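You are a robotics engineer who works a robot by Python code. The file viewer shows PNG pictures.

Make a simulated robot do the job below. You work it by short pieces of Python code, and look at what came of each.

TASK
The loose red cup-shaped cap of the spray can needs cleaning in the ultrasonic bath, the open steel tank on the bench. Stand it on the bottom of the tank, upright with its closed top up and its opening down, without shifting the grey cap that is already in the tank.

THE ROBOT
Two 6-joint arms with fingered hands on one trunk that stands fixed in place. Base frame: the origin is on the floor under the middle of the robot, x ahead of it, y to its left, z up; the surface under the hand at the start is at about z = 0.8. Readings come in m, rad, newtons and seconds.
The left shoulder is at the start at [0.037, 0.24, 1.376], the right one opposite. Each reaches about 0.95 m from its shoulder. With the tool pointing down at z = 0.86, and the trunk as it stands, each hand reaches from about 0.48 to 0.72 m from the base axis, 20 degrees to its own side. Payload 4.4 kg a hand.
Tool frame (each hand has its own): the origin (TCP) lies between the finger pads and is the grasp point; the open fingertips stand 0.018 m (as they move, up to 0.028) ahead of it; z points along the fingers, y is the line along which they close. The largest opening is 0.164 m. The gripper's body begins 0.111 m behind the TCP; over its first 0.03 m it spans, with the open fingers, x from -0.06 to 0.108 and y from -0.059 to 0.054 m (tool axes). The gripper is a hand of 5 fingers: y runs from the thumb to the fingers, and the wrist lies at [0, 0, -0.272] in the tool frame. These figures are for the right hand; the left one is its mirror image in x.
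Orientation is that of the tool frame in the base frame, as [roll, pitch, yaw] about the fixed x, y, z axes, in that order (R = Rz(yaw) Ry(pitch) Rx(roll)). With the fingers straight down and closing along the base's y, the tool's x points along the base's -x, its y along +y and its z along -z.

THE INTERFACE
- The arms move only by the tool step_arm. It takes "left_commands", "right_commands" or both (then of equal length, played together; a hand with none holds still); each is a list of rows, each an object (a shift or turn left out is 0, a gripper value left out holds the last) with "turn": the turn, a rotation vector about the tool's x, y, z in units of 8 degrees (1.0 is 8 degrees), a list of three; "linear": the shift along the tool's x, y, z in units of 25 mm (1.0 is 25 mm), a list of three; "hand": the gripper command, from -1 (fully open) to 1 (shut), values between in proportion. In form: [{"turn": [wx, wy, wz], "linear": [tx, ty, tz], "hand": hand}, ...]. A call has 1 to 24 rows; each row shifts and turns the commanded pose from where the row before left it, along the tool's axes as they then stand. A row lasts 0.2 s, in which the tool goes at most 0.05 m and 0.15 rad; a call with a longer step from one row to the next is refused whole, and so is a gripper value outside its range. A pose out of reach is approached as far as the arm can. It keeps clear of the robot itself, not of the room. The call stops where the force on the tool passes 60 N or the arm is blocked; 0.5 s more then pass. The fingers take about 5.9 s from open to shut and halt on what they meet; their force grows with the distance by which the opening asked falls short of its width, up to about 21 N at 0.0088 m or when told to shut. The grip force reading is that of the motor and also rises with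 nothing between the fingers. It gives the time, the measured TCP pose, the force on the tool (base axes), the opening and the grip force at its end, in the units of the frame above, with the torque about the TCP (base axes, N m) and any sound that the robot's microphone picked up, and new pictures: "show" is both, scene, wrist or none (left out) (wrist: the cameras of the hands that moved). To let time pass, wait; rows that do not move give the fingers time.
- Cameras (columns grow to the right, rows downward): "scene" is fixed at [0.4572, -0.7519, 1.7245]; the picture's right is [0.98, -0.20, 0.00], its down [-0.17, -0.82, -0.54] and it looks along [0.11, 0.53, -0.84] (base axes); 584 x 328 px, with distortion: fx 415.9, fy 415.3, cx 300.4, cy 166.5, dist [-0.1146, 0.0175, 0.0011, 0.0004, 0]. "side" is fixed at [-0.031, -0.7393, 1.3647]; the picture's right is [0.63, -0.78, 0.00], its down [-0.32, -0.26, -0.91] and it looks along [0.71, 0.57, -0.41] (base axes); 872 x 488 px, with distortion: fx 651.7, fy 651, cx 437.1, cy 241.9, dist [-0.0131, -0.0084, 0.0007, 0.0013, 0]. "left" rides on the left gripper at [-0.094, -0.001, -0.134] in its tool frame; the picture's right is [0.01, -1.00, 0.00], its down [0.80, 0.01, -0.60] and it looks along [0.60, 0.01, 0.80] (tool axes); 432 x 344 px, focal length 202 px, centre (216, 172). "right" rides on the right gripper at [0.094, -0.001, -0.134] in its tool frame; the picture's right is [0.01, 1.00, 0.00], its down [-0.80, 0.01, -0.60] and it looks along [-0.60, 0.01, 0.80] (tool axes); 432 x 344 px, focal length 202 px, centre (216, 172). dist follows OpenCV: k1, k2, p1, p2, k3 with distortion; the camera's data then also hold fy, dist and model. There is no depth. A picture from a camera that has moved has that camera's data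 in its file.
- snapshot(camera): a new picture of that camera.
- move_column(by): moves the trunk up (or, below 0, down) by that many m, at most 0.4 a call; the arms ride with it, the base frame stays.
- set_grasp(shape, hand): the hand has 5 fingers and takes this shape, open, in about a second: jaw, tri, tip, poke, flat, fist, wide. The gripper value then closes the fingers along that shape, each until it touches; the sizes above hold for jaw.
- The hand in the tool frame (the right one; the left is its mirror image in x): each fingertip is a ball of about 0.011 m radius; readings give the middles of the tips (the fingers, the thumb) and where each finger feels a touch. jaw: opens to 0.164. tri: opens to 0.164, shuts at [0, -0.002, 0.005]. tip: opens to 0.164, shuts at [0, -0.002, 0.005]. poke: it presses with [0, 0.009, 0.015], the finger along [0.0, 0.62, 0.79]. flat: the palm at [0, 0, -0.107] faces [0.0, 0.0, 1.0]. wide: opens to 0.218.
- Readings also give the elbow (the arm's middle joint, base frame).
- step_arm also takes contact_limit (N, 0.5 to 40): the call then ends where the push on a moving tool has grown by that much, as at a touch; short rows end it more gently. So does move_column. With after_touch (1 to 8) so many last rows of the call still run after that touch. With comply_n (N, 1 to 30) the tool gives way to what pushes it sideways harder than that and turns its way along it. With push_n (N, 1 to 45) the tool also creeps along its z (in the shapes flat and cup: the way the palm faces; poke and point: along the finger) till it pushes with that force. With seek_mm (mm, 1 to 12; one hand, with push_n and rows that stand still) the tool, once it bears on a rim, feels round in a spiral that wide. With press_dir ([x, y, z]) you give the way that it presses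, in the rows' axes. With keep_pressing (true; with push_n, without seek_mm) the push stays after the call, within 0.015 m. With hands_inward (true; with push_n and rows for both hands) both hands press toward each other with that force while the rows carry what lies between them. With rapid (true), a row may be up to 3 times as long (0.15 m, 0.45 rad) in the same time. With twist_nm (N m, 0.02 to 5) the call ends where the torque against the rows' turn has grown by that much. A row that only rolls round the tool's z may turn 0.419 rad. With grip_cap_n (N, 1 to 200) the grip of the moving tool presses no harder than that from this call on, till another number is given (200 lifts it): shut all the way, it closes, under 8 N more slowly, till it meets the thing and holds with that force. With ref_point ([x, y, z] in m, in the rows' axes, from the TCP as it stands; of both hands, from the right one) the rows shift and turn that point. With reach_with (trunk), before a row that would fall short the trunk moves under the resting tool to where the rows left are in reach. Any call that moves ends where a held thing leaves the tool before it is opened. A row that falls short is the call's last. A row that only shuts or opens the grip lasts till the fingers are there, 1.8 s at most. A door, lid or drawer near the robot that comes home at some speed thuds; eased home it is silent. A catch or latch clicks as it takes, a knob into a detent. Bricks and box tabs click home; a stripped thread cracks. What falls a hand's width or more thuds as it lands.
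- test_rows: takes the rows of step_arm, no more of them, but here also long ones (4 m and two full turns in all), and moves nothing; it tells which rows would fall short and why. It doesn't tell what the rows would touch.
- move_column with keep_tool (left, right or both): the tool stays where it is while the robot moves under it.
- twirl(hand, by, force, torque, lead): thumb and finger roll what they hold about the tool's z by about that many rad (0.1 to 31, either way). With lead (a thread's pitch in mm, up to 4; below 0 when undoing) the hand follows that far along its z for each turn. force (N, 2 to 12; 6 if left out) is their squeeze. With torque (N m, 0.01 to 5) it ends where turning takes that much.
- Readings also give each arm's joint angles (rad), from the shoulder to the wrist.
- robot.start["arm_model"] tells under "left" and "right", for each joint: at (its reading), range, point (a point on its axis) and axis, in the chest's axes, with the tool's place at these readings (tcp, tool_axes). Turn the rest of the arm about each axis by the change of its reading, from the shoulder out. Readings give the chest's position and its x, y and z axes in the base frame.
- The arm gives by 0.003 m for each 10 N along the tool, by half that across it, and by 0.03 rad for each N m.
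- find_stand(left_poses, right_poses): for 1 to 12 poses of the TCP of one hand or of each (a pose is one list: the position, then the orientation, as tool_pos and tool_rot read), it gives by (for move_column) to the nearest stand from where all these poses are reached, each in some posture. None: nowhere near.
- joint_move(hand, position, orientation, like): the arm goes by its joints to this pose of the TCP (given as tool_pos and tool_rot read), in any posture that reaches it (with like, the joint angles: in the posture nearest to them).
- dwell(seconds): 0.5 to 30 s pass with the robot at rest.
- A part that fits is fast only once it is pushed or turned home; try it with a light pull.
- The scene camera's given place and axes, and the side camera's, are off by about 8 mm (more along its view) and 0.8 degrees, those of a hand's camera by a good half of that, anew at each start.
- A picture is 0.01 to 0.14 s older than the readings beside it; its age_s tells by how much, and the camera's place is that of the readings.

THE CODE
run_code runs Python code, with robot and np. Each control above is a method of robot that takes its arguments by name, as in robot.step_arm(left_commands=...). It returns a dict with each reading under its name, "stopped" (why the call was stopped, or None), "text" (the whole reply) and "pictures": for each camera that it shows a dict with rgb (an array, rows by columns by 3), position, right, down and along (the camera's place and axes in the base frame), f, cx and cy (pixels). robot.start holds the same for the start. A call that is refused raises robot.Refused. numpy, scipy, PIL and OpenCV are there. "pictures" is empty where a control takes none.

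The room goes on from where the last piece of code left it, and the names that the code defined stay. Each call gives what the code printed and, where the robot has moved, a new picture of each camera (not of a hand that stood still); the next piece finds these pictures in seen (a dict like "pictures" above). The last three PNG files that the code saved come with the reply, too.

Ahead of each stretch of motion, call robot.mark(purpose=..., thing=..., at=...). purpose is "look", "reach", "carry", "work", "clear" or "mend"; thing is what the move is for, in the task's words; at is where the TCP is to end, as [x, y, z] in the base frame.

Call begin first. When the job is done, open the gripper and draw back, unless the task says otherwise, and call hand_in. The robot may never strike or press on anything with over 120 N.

Request:
begin()

```text
The code runs in /workdir/runs/start0.
t: 0.0
left_tool_pos: [0.6543, 0.2409, 0.9624]
left_tool_rot: [3.142, -0.001, -3.142]
left_wrist_force: [0.3, -0.5, 0.6]
left_torque: [0.01, -0.01, 0.01]
left_finger_gap: 0.1636
left_grasp_force: 0.1
left_shape: jaw
left_fingertips: [[-0.043, 0.0923, 0.0059], [-0.0137, 0.0936, 0.0059], [0.0144, 0.094, 0.0061], [0.0425, 0.0929, 0.0057], [0.0003, -0.0972, 0.0025]]
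left_joint angles: [0.874, 0.234, 0.0, 1.011, 0.269, -1.854, 1.703]
left_elbow: [0.3268, 0.2736, 1.1761]
right_tool_pos: [0.3417, -0.4412, 1.1063]
right_tool_rot: [3.142, -0.001, 3.141]
right_wrist_force: [0.0, -0.1, -0.1]
right_torque: [0.03, 0.02, 0.03]
right_finger_gap: 0.1637
right_grasp_force: 0.1
right_shape: jaw
right_fingertips: [[0.0433, 0.0934, 0.007], [0.0136, 0.0925, 0.0063], [-0.0143, 0.0926, 0.0068], [-0.0433, 0.0923, 0.0069], [-0.0002, -0.0953, 0.004]]
right_joint angles: [-0.288, 2.119, 0.0, 2.162, -1.255, 1.028, 2.068]
right_elbow: [0.0692, -0.5494, 1.5424]
trunk travel left (down, up): [-0.621, 0.121]
chest position: [0.0085, -0.0013, 1.3679]
chest axes: [[1.0, -0.0002, -0.009], [0.0002, 1.0, 0.0018], [0.009, -0.0018, 1.0]]
at 0 s; pictures: scene, right, left, side
```

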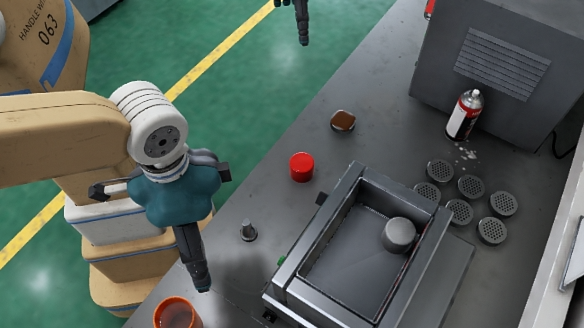

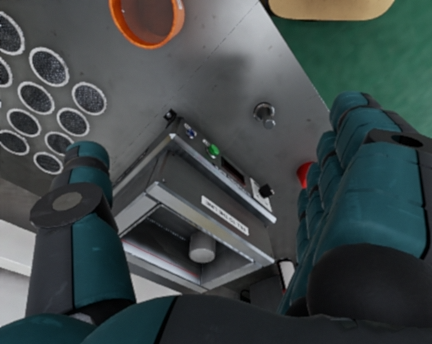

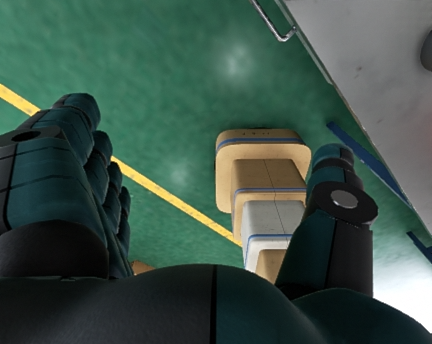

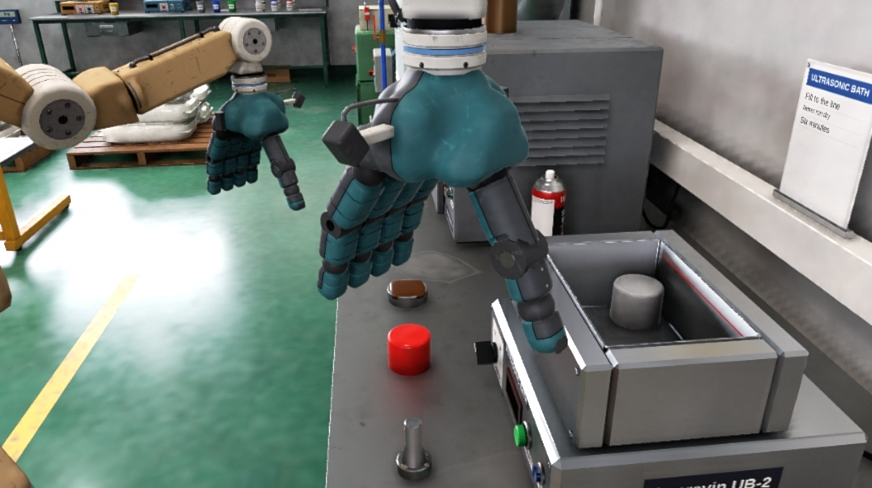

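```python
from PIL import Image
import cv2
P=robot.start['pictures']
for k,v in P.items():
    print(k,{a:(b if a!='rgb' else b.shape) for a,b in v.items()})
print(robot.start['arm_model'])
def crop(p,box,s,name):
    im=Image.fromarray(np.asarray(p['rgb']).astype(np.uint8)).crop(box)
    im=im.resize((im.width*s,im.height*s),Image.BICUBIC); im.save(name)
crop(P['scene'],(250,130,490,328),5,'a.png')
crop(P['side'],(360,200,872,488),3,'b.png')
crop(P['right'],(90,80,330,310),5,'c.png')
```

```text
scene {'position': array([ 0.4572, -0.7519,  1.7245]), 'right': array([ 0.9791, -0.2032,  0.    ]), 'down': array([-0.1704, -0.8212, -0.5446]), 'along': array([ 0.1107,  0.5333, -0.8387]), 'f': 415.9, 'cx': 300.4, 'cy': 166.5, 'fy': 415.3, 'dist': array([-0.1146,  0.0175,  0.0011,  0.0004,  0.    ]), 'model': 'radial', 'age_s': 0.026, 'rgb': (328, 584, 3)}
right {'position': array([ 0.2498, -0.4411,  1.2419]), 'right': array([-1.390e-02,  9.999e-01, -3.000e-04]), 'down': array([0.8005, 0.0114, 0.5993]), 'along': array([ 0.5993,  0.008 , -0.8005]), 'f': 202.3, 'cx': 216.0, 'cy': 172.0, 'age_s': 0.041, 'rgb': (344, 432, 3)}
left {'position': array([0.7473, 0.2404, 1.0961]), 'right': array([-0.013 , -0.9999, -0.0013]), 'down': array([-0.7987,  0.0097,  0.6017]), 'along': array([-0.6016,  0.0088, -0.7987]), 'f': 202.3, 'cx': 216.0, 'cy': 172.0, 'age_s': 0.027, 'rgb': (344, 432, 3)}
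side {'position': array([-0.031 , -0.7393,  1.3647]), 'right': array([ 0.6298, -0.7768,  0.    ]), 'down': array([-0.3169, -0.257 , -0.913 ]), 'along': array([ 0.7092,  0.575 , -0.408 ]), 'f': 651.7, 'cx': 437.1, 'cy': 241.9, 'fy': 651.0, 'dist': array([-0.0131, -0.0084,  0.0007,  0.0013,  0.    ]), 'model': 'radial', 'age_s': 0.045, 'rgb': (488, 872, 3)}
{'left': {'at': [0.87493, 0.23335, 0.0, 1.01142, 0.26843, -1.85371, 1.70309], 'range': [[-1.15192, 2.96706], [-0.40143, 2.56563], [0.0, 0.0], [0.03491, 2.51327], [-2.86234, 2.86234], [-2.00713, 2.00713], [-3.00197, 3.00197]], 'point': [[0.012, 0.1729, 0.0008], [0.0282, 0.2427, 0.0081], [0.1099, 0.2558, -0.0584], [0.32, 0.2796, -0.1907], [0.4287, 0.2735, -0.1886], [0.6391, 0.2457, -0.1236], [0.6399, 0.2456, -0.1786]], 'axis': [[0.0017, -0.9559, -0.2938], [0.6367, -0.2255, 0.7374], [0.0, 0.0, 0.0], [-0.0496, -0.9663, -0.2526], [-0.948, 0.1252, -0.2926], [-0.1312, -0.9914, 0.001], [-0.0137, 0.0029, 0.9999]], 'slides': [False, False, False, False, False, False, False], 'tcp': [0.6428, 0.2449, -0.3956], 'tool_axes': [[-0.9999, -0.0007, -0.0137], [-0.0006, 1.0, -0.0029], [0.0137, -0.0029, -0.9999]]}, 'right': {'at': [-0.2878, 2.11935, 0.0, 2.16281, -1.25472, 1.02835, 2.06909], 'range': [[-1.15192, 2.96706], [-0.40143, 2.56563], [0.0, 0.0], [0.03491, 2.51327], [-2.86234, 2.86234], [-2.00713, 2.00713], [-3.00197, 3.00197]], 'point': [[0.012, -0.1679, 0.0014], [0.0059, -0.2396, 0.0024], [0.013, -0.3304, 0.0569], [0.0592, -0.5447, 0.1758], [0.1567, -0.5255, 0.1315], [0.3254, -0.4351, 0.019], [0.3262, -0.4353, -0.036]], 'axis': [[-0.0018, -0.9548, 0.2973], [-0.9604, 0.0844, 0.2654], [0.0, 0.0, 0.0], [0.2703, 0.5112, 0.8159], [0.7597, 0.4073, -0.5069], [-0.4781, 0.8782, -0.0108], [0.0147, -0.0043, -0.9999]], 'slides': [False, False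, False, False, False, False, False], 'tcp': [0.3294, -0.4362, -0.253], 'tool_axes': [[-0.9999, -0.0003, -0.0147], [-0.0003, 1.0, -0.0043], [0.0147, -0.0043, -0.9999]]}}
at 0 s; pictures: a.png, b.png, c.png
```

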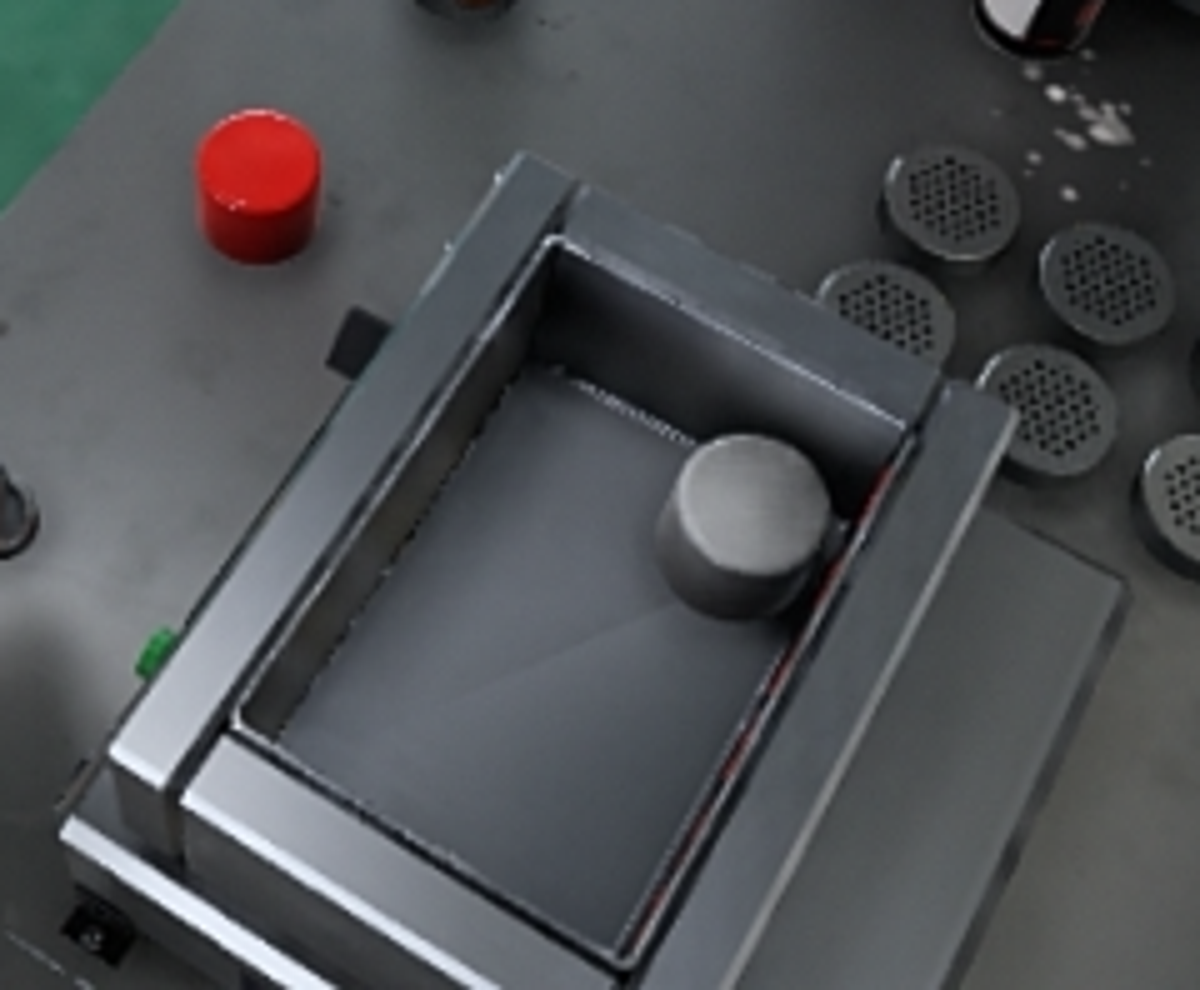

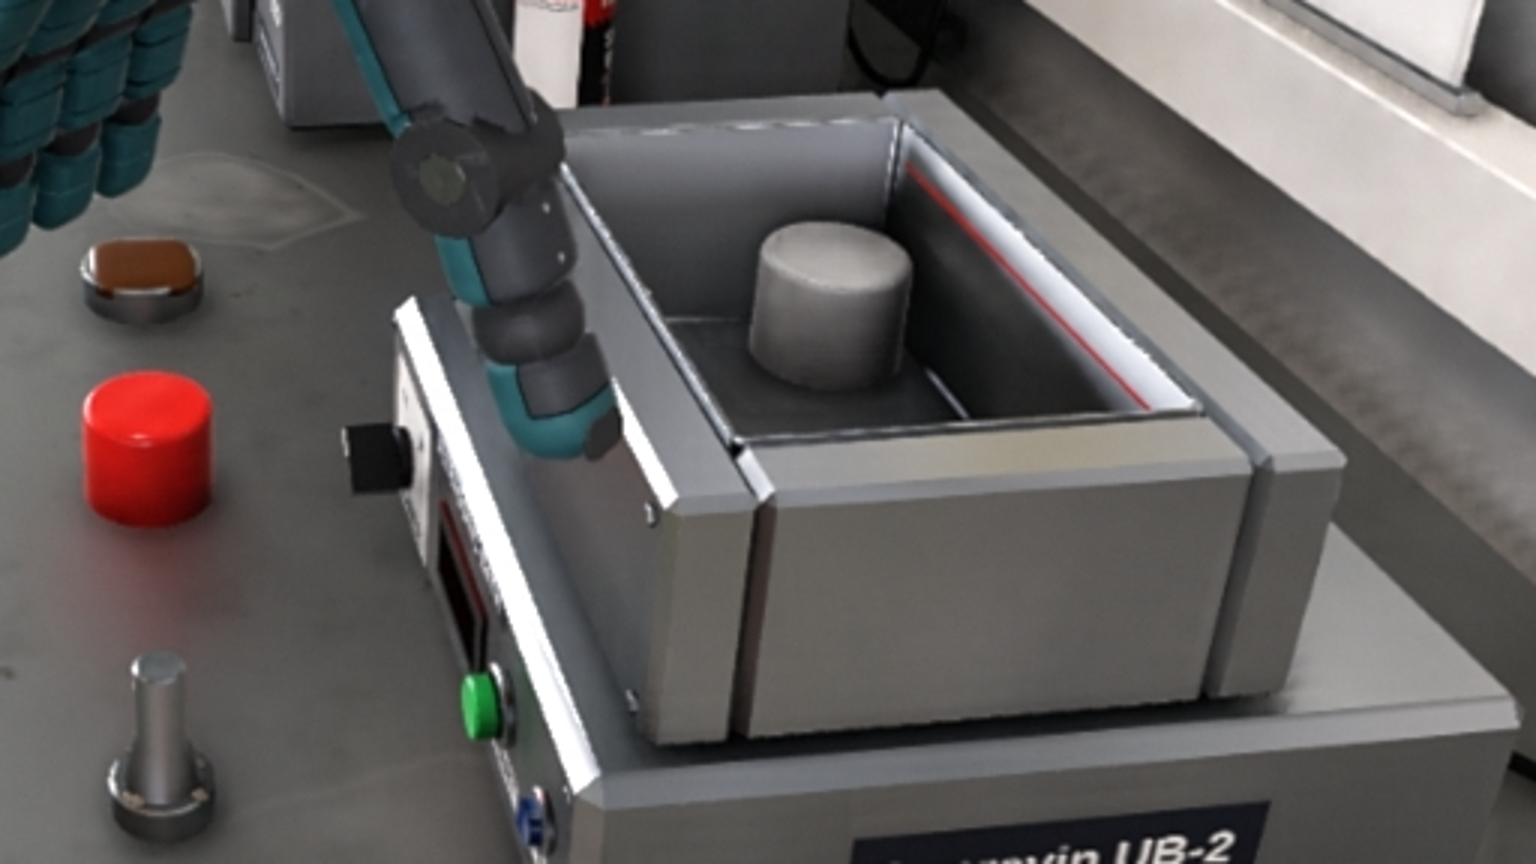

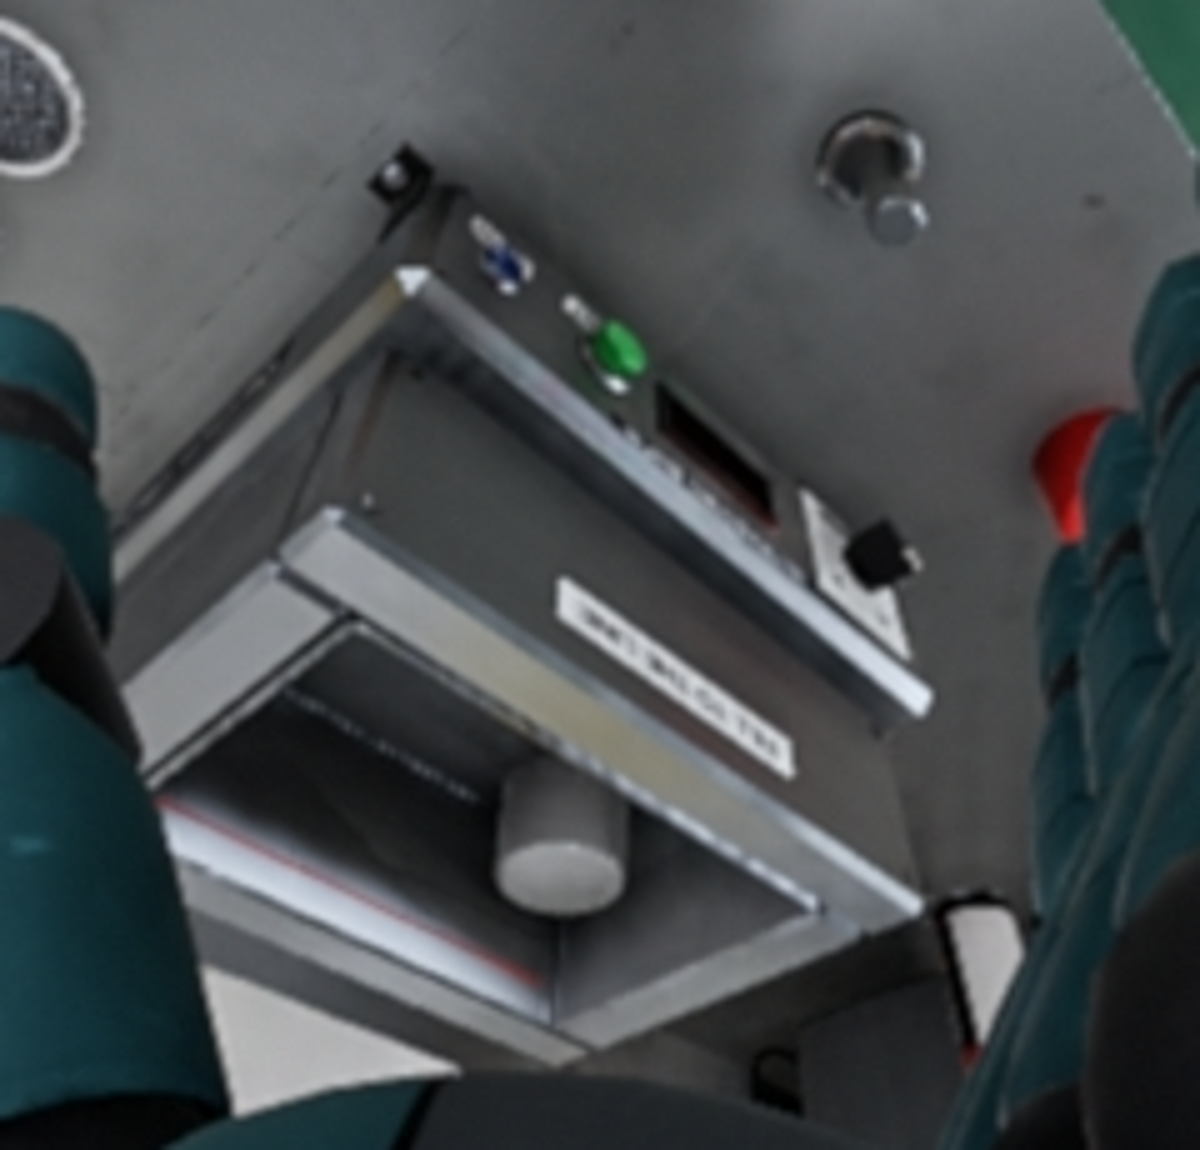

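```python
from scipy.spatial.transform import Rotation as Rot
from scipy.optimize import least_squares
np.set_printoptions(precision=4,suppress=True)
def Kof(p): return np.array([[p['f'],0,p['cx']],[0,p.get('fy',p['f']),p['cy']],[0,0,1.]])
def Rof(p):
    M=np.array([p['right'],p['down'],p['along']]).T
    u,s,vt=np.linalg.svd(M); return u@vt
def ray(p,uv):
    d=np.array(p.get('dist',np.zeros(5)),float)
    x=cv2.undistortPoints(np.array([[uv]],float),Kof(p),d)[0,0]
    v=Rof(p)@np.array([x[0],x[1],1]); return np.array(p['position']),v/np.linalg.norm(v)
def proj(p,X):
    X=np.atleast_2d(X); Y=(X-np.array(p['position']))@Rof(p)
    return cv2.projectPoints(Y,np.zeros(3),np.zeros(3),Kof(p),np.array(p.get('dist',np.zeros(5)),float))[0][:,0]
def tri(rs):
    A=sum(np.eye(3)-np.outer(d,d) for o,d in rs); b=sum((np.eye(3)-np.outer(d,d))@o for o,d in rs)
    X=np.linalg.solve(A,b); return X,[round(float(np.linalg.norm(np.cross(X-o,d))),4) for o,d in rs]
def onz(p,uv,z):
    o,d=ray(p,uv); return o+d*(z-o[2])/d[2]
sc=lambda u,v:(250+u/5-.5,130+v/5-.5)
si=lambda u,v:(360+u/3-.5,200+v/3-.5)
ri=lambda u,v:(90+u/5-.5,80+v/5-.5)
obs={'A':dict(scene=sc(236,718),side=si(738,445),right=ri(355,620)),
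'B':dict(scene=sc(553,238),right=ri(822,910)),
'C':dict(scene=sc(912,428),side=si(900,120),right=ri(553,1022)),
'D':dict(scene=sc(622,968),side=si(1200,410)),
'grey':dict(scene=sc(754,503),side=si(835,255),right=ri(561,878)),
'red':dict(scene=sc(260,160),side=si(148,405)),
'green':dict(scene=sc(152,655),side=si(478,707),right=ri(622,348)),
'bolt':dict(scene=(245.5,222),side=si(158,667),right=ri(897,218)),
'outA':dict(scene=sc(112,750),side=si(672,505),right=ri(332,515)),
'baseA':dict(scene=sc(64,830),side=si(585,785),right=ri(412,278)),
'baseB':dict(side=si(405,308),right=ri(926,705)),
'knob':dict(scene=sc(342,340),side=si(350,458),right=ri(897,543)),
}
for k,o in obs.items(): print(k,*tri([ray(P[c],uv) for c,uv in o.items()]))
crop(P['scene'],(280,140,325,190),20,'a.png')
crop(P['side'],(375,315,445,385),14,'b.png')
crop(P['scene'],(0,0,584,328),3,'c.png')
```

```text
A [ 0.4959 -0.5238  1.008 ] [0.0085, 0.0021, 0.0067]
B [ 0.6633 -0.3513  1.0109] [0.0032, 0.0032]
C [ 0.7729 -0.4676  1.0121] [0.0079, 0.0018, 0.0074]
D [ 0.6082 -0.634   1.0112] [0.0053, 0.0053]
grey [ 0.7191 -0.4659  0.9664] [0.0071, 0.0022, 0.0058]
red [ 0.5794 -0.1863  0.8499] [0.0041, 0.0041]
green [ 0.4762 -0.4406  0.8656] [0.0066, 0.0047, 0.0055]
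bolt [ 0.416  -0.3334  0.866 ] [0.005, 0.0049, 0.0059]
outA [ 0.4507 -0.5245  1.0082] [0.0069, 0.0008, 0.0063]
baseA [ 0.4254 -0.5167  0.9056] [0.0056, 0.0019, 0.0071]
baseB [ 0.6595 -0.2851  0.9012] [0.001, 0.001]
knob [ 0.5938 -0.2989  0.8551] [0.0046, 0.0029, 0.0046]
at 0 s; pictures: a.png, b.png, c.png
```

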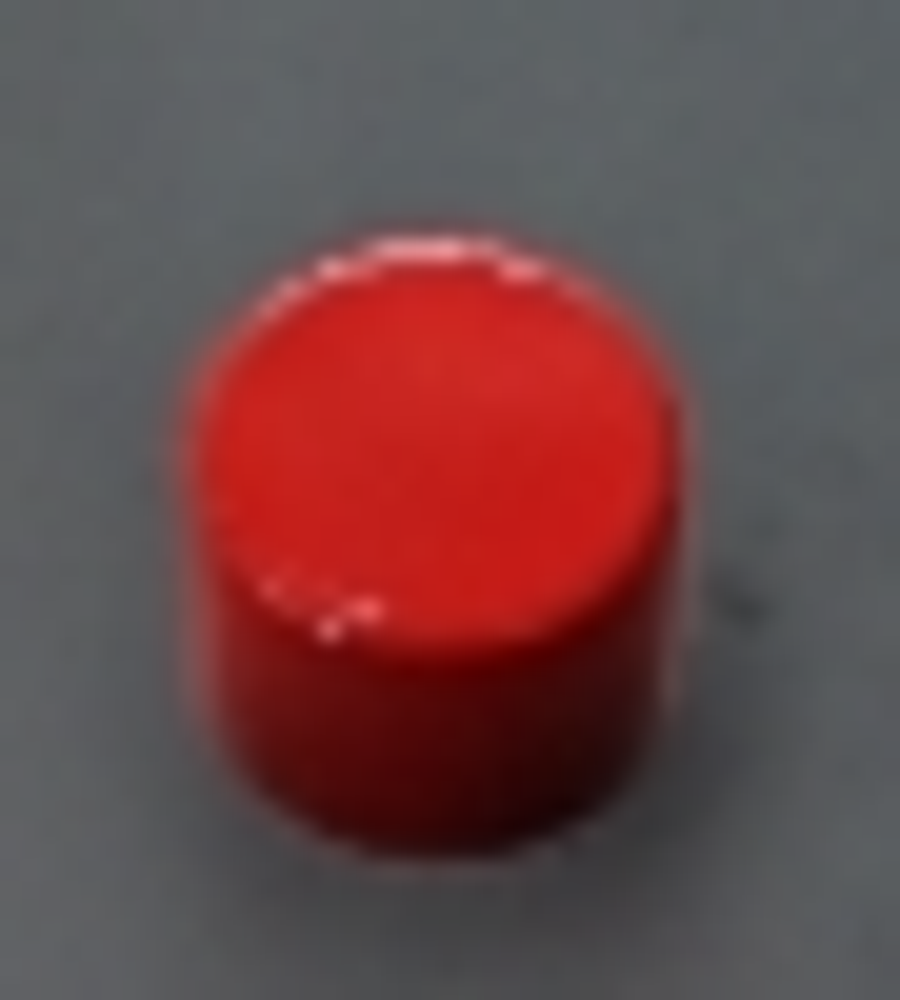

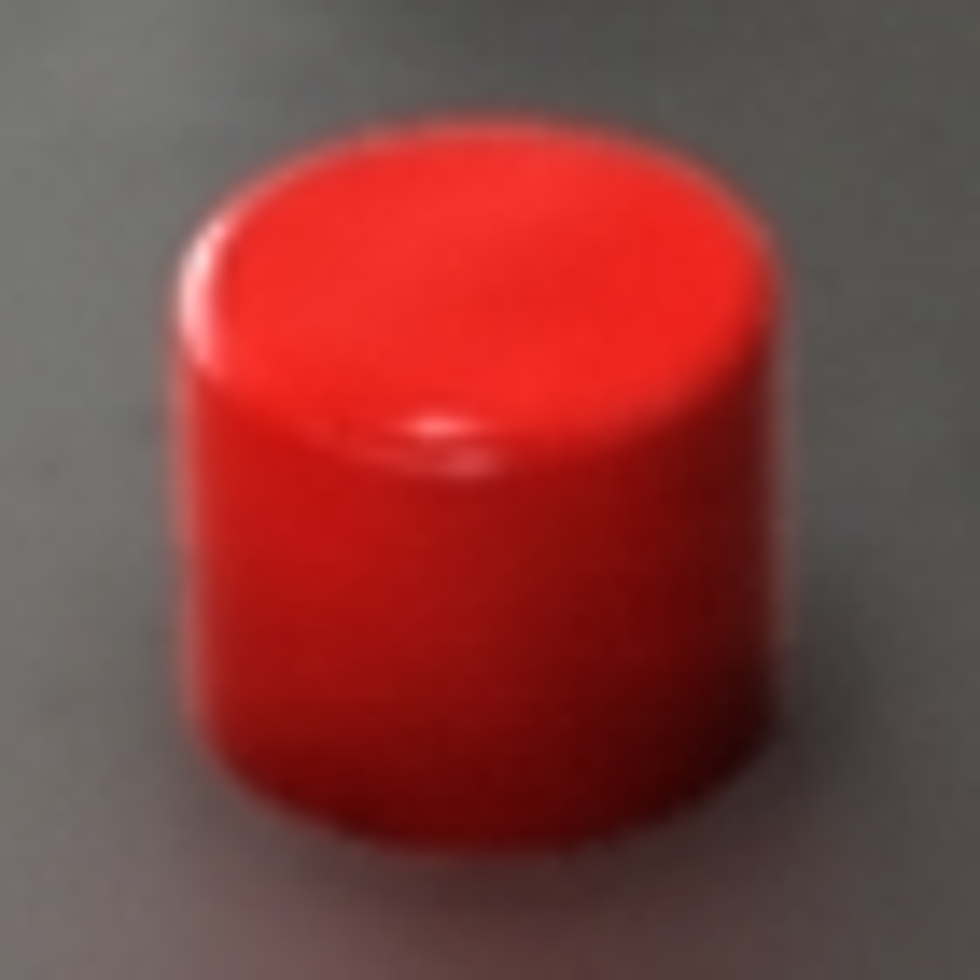

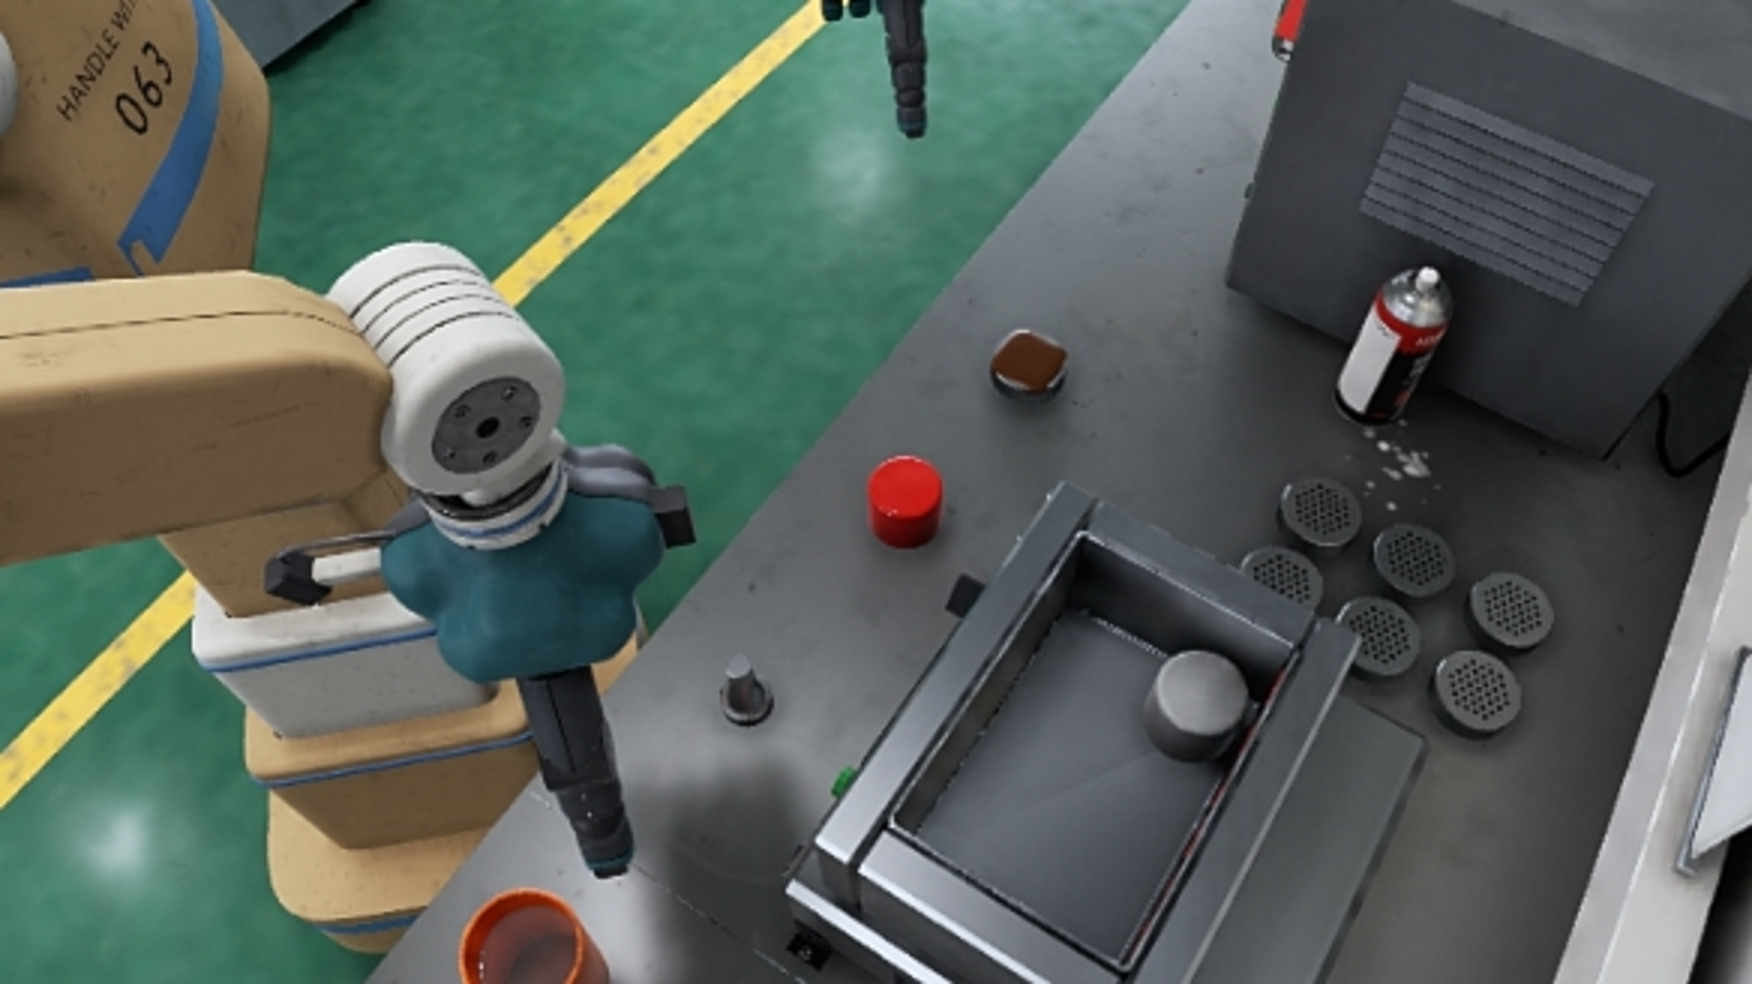

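```python
from PIL import ImageDraw
S=robot.start
def pose(r,h='right'): return np.array(r[h+'_tool_pos']),Rot.from_euler('xyz',r[h+'_tool_rot']).as_matrix()
def tips(r,h='right'):
    p,R=pose(r,h); return p+np.array(r[h+'_fingertips'])@R.T
def over(p,box,s,pts=(),lines=(),rad=0.011):
    im=Image.fromarray(np.asarray(p['rgb']).astype(np.uint8)).crop(box)
    im=im.resize((im.width*s,im.height*s),Image.BICUBIC); d=ImageDraw.Draw(im)
    f=lambda X:(proj(p,X)+.5-np.array(box[:2]))*s
    for X in pts:
        u,v=f(X)[0]; r=rad*p['f']/((X-p['position'])@p['along'])*s
        d.ellipse((u-r,v-r,u+r,v+r),outline=(255,255,0)); d.ellipse((u-2,v-2,u+2,v+2),fill=(255,0,0))
    for L in lines: d.line([tuple(q) for q in f(np.array(L))],fill=(0,255,0))
    return im
def hcat(ims):
    W=sum(i.width for i in ims);H=max(i.height for i in ims);o=Image.new('RGB',(W,H));x=0
    for i in ims:o.paste(i,(x,0));x+=i.width
    return o
T=list(tips(S))+list(tips(S,'left'))
hcat([over(P['scene'],(165,230,235,300),10,T),over(P['scene'],(265,0,335,70),10,T)]).save('a.png')
hcat([over(P['side'],(300,150,590,370),4,T),over(P['side'],(195,110,320,230),5,T)]).save('b.png')
over(P['right'],(0,0,432,344),3,T[:5]).save('c.png')
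print(S.keys())
```

```text
dict_keys(['stopped', 'text', 't', 'left_tool_pos', 'left_tool_rot', 'left_wrist_force', 'left_torque', 'left_finger_gap', 'left_grasp_force', 'left_shape', 'left_fingertips', 'left_joint angles', 'left_elbow', 'right_tool_pos', 'right_tool_rot', 'right_wrist_force', 'right_torque', 'right_finger_gap', 'right_grasp_force', 'right_shape', 'right_fingertips', 'right_joint angles', 'right_elbow', 'trunk travel left (down, up)', 'chest position', 'chest axes', 'pictures', 'arm_model'])
at 0 s; pictures: a.png, b.png, c.png
```

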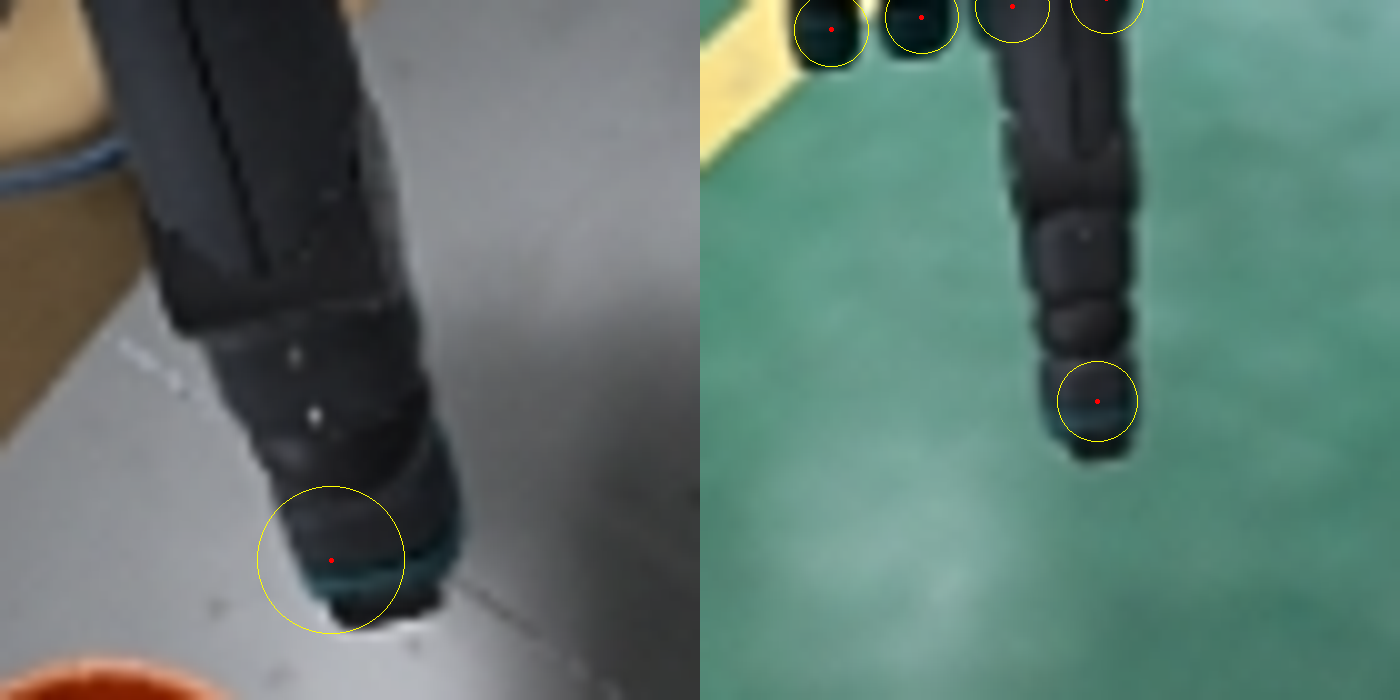

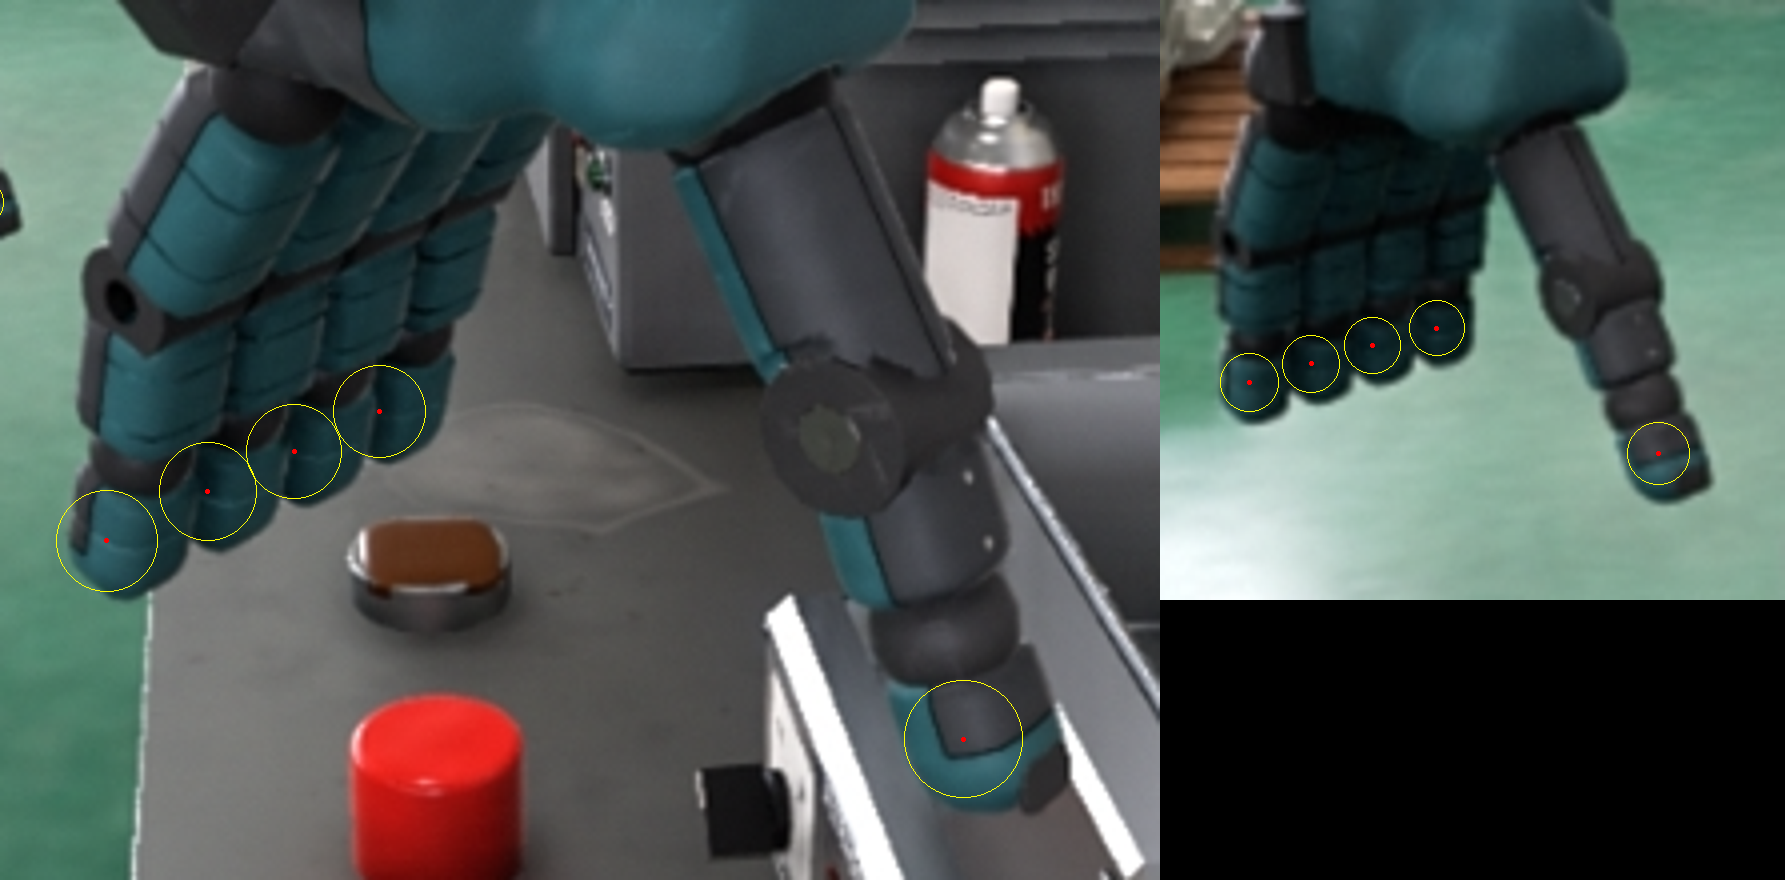

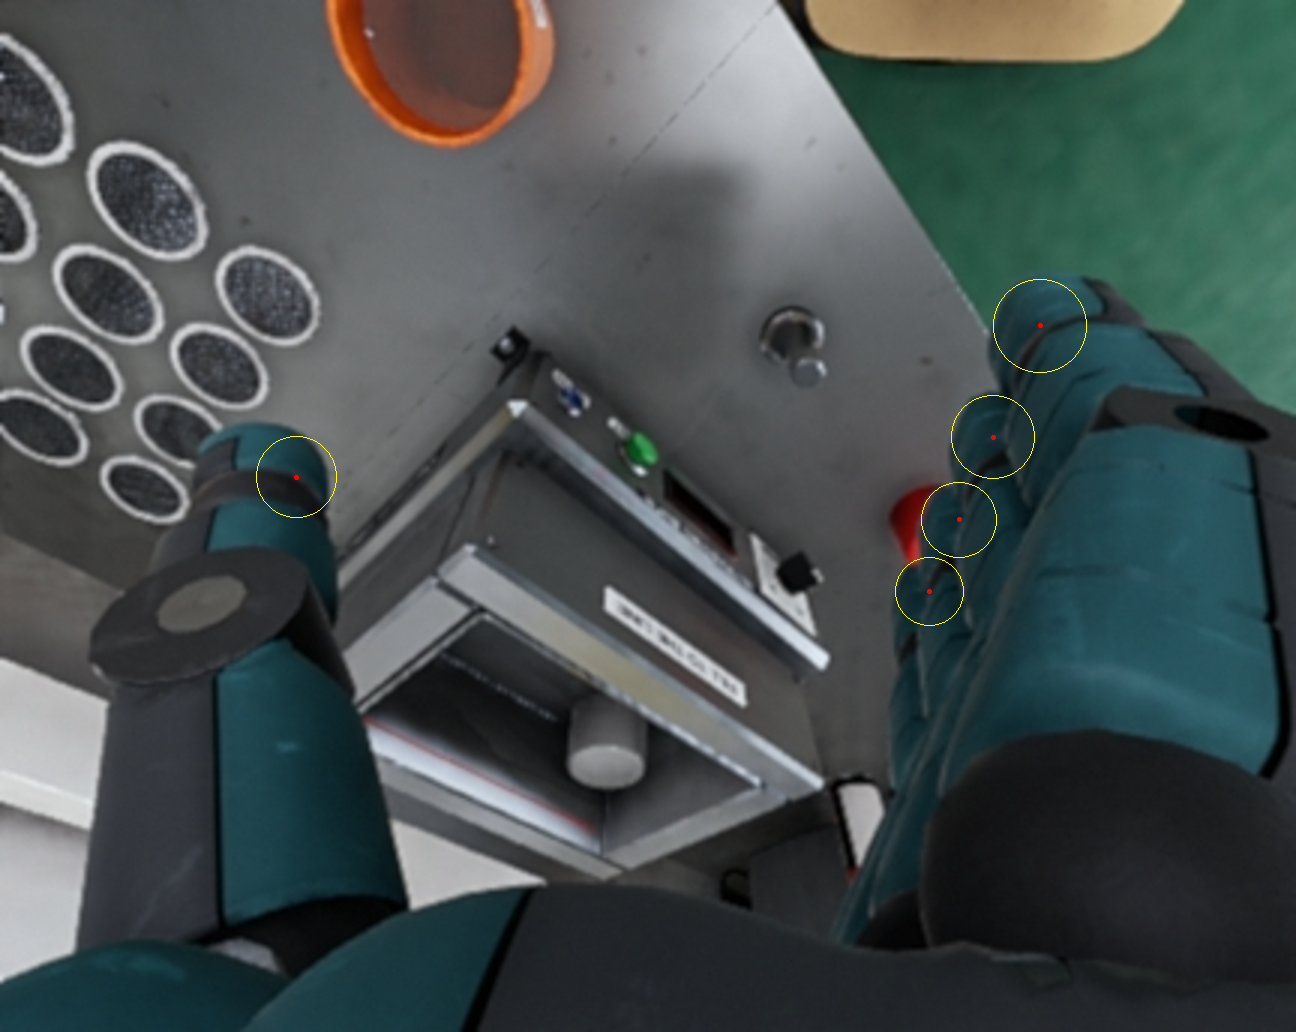

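```python
cr=lambda ox,oy,s:(lambda u,v:(ox+u/s-.5,oy+v/s-.5))
known=[('scene',T[4],cr(165,230,10)(382,535),1.5),('scene',T[9],cr(265,0,10)(389,402),1),('scene',T[5],cr(265,0,10)(131,32),1)]
# which left tips are those in the scene
print(proj(P['scene'],np.array(T[5:9])))
a=cr(300,150,4);b=cr(195,110,5)
known=[('scene',T[4],cr(165,230,10)(382,535),1.5),('scene',T[9],cr(265,0,10)(389,402),1),('scene',T[8],cr(265,0,10)(131,32),1),('scene',T[7],cr(265,0,10)(218,20),1),
('side',T[0],a(128,547),2),('side',T[1],a(226,497),2),('side',T[2],a(313,456),2),('side',T[3],a(398,416),2),('side',T[4],a(978,745),3),
('side',T[8],b(95,389),1.5),('side',T[7],b(157,370),1.5),('side',T[6],b(218,352),1.5),('side',T[5],b(283,335),1.5),('side',T[9],b(505,462),2)]
obs['red']=dict(scene=cr(280,140,20)(435,447),side=cr(375,315,14)(480,287))
obs['bolt']['scene']=(739/3-.5,668/3-.5)
obs['screw']=dict(scene=sc(95,935),right=ri(393,175))
obs['outB']=dict(scene=sc(524,153),right=ri(918,906))
obs['screw2']=dict(side=si(652,514),right=ri(368,499))
names=list(obs);cams=['scene','side','right']
def adj(p,x):
    q=dict(p);R0=Rof(p);R=R0@Rot.from_rotvec(x[3:]).as_matrix()
    q['position']=np.array(p['position'])+R0@x[:3];q['right'],q['down'],q['along']=R.T;return q
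X0=np.array([tri([ray(P[c],uv) for c,uv in obs[k].items()])[0] for k in names])
def res(x):
    C={c:adj(P[c],x[6*i:6*i+6]) for i,c in enumerate(cams)};X=dict(zip(names,x[18:].reshape(-1,3)));r=[]
    for i,c in enumerate(cams):
        k=.6 if c=='right' else 1
        r+=list(x[6*i:6*i+3]/(np.array([.005,.005,.009])*k))+list(x[6*i+3:6*i+6]/(.009*k))
    for k in names:
        for c,uv in obs[k].items(): r+=list((proj(C[c],X[k])[0]-uv)/(1.5 if c=='side' else .8))
    for c,Y,uv,s in known: r+=list((proj(C[c],Y)[0]-uv)/s)
    zs=np.array([X[k][2] for k in 'ABCD']); r+=list((zs-zs.mean())/.001)
    r+=list((X['A']+X['C']-X['B']-X['D'])/.002)
    return np.array(r)
sol=least_squares(res,np.r_[np.zeros(18),X0.ravel()],loss='soft_l1',x_scale=.01)
dx={c:sol.x[6*i:6*i+6] for i,c in enumerate(cams)};print(dx,sol.cost)
X=dict(zip(names,sol.x[18:].reshape(-1,3)))
for k in X:print(k,X[k])
C={c:adj(P[c],dx[c]) for c in cams}
U=(X['B']-X['A']+X['C']-X['D'])/2;V=(X['D']-X['A']+X['C']-X['B'])/2
print(np.linalg.norm(U),np.degrees(np.arctan2(U[1],U[0])),np.linalg.norm(V),np.degrees(np.arctan2(V[1],V[0])))
def circ(c,r,z): return [[c[0]+r*np.cos(t),c[1]+r*np.sin(t),z] for t in np.linspace(0,2*np.pi,50)]
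L=[circ(X['red'],.031,X['red'][2]),circ(X['red'],.031,.80),circ(X['grey'],.031,X['grey'][2]),circ(X['grey'],.031,X['grey'][2]-.05)]
for z in (X['A'][2],.915): L.append([[*X[k][:2],z] for k in 'ABCDA'])
over(C['scene'],(250,130,490,328),5,lines=L).save('a.png');over(C['side'],(360,200,872,488),3,lines=L).save('b.png');over(C['right'],(90,80,330,310),5,lines=L).save('c.png')
```

```text
[[305.1987  -0.7876]
 [295.7399   0.1079]
 [286.6824   1.2065]
 [277.6607   2.4482]]
{'scene': array([-0.0016,  0.0015, -0.0126, -0.0025, -0.0018,  0.0119]), 'side': array([-0.0038, -0.002 , -0.0008, -0.0019,  0.0003,  0.008 ]), 'right': array([ 0.0025,  0.0007,  0.0063, -0.0052,  0.0025, -0.0042])} 12.587146643479802
A [ 0.4919 -0.5228  1.0092]
B [ 0.6618 -0.3519  1.0094]
C [ 0.7729 -0.4667  1.0094]
D [ 0.6025 -0.6369  1.0095]
grey [ 0.7177 -0.4653  0.9643]
red [ 0.5733 -0.1886  0.8515]
green [ 0.4719 -0.4404  0.8685]
bolt [ 0.4118 -0.3349  0.8713]
outA [ 0.4472 -0.5234  1.009 ]
baseA [ 0.4219 -0.515   0.9079]
baseB [ 0.6596 -0.2816  0.9008]
knob [ 0.5891 -0.3003  0.8583]
screw [ 0.4227 -0.5397  0.8102]
outB [ 0.6616 -0.3094  1.0082]
screw2 [ 0.4488 -0.515   1.0005]
0.240910190910653 45.07608954762542 0.15931215204004426 -45.924613173189236
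at 0 s; pictures: a.png, b.png, c.png
```

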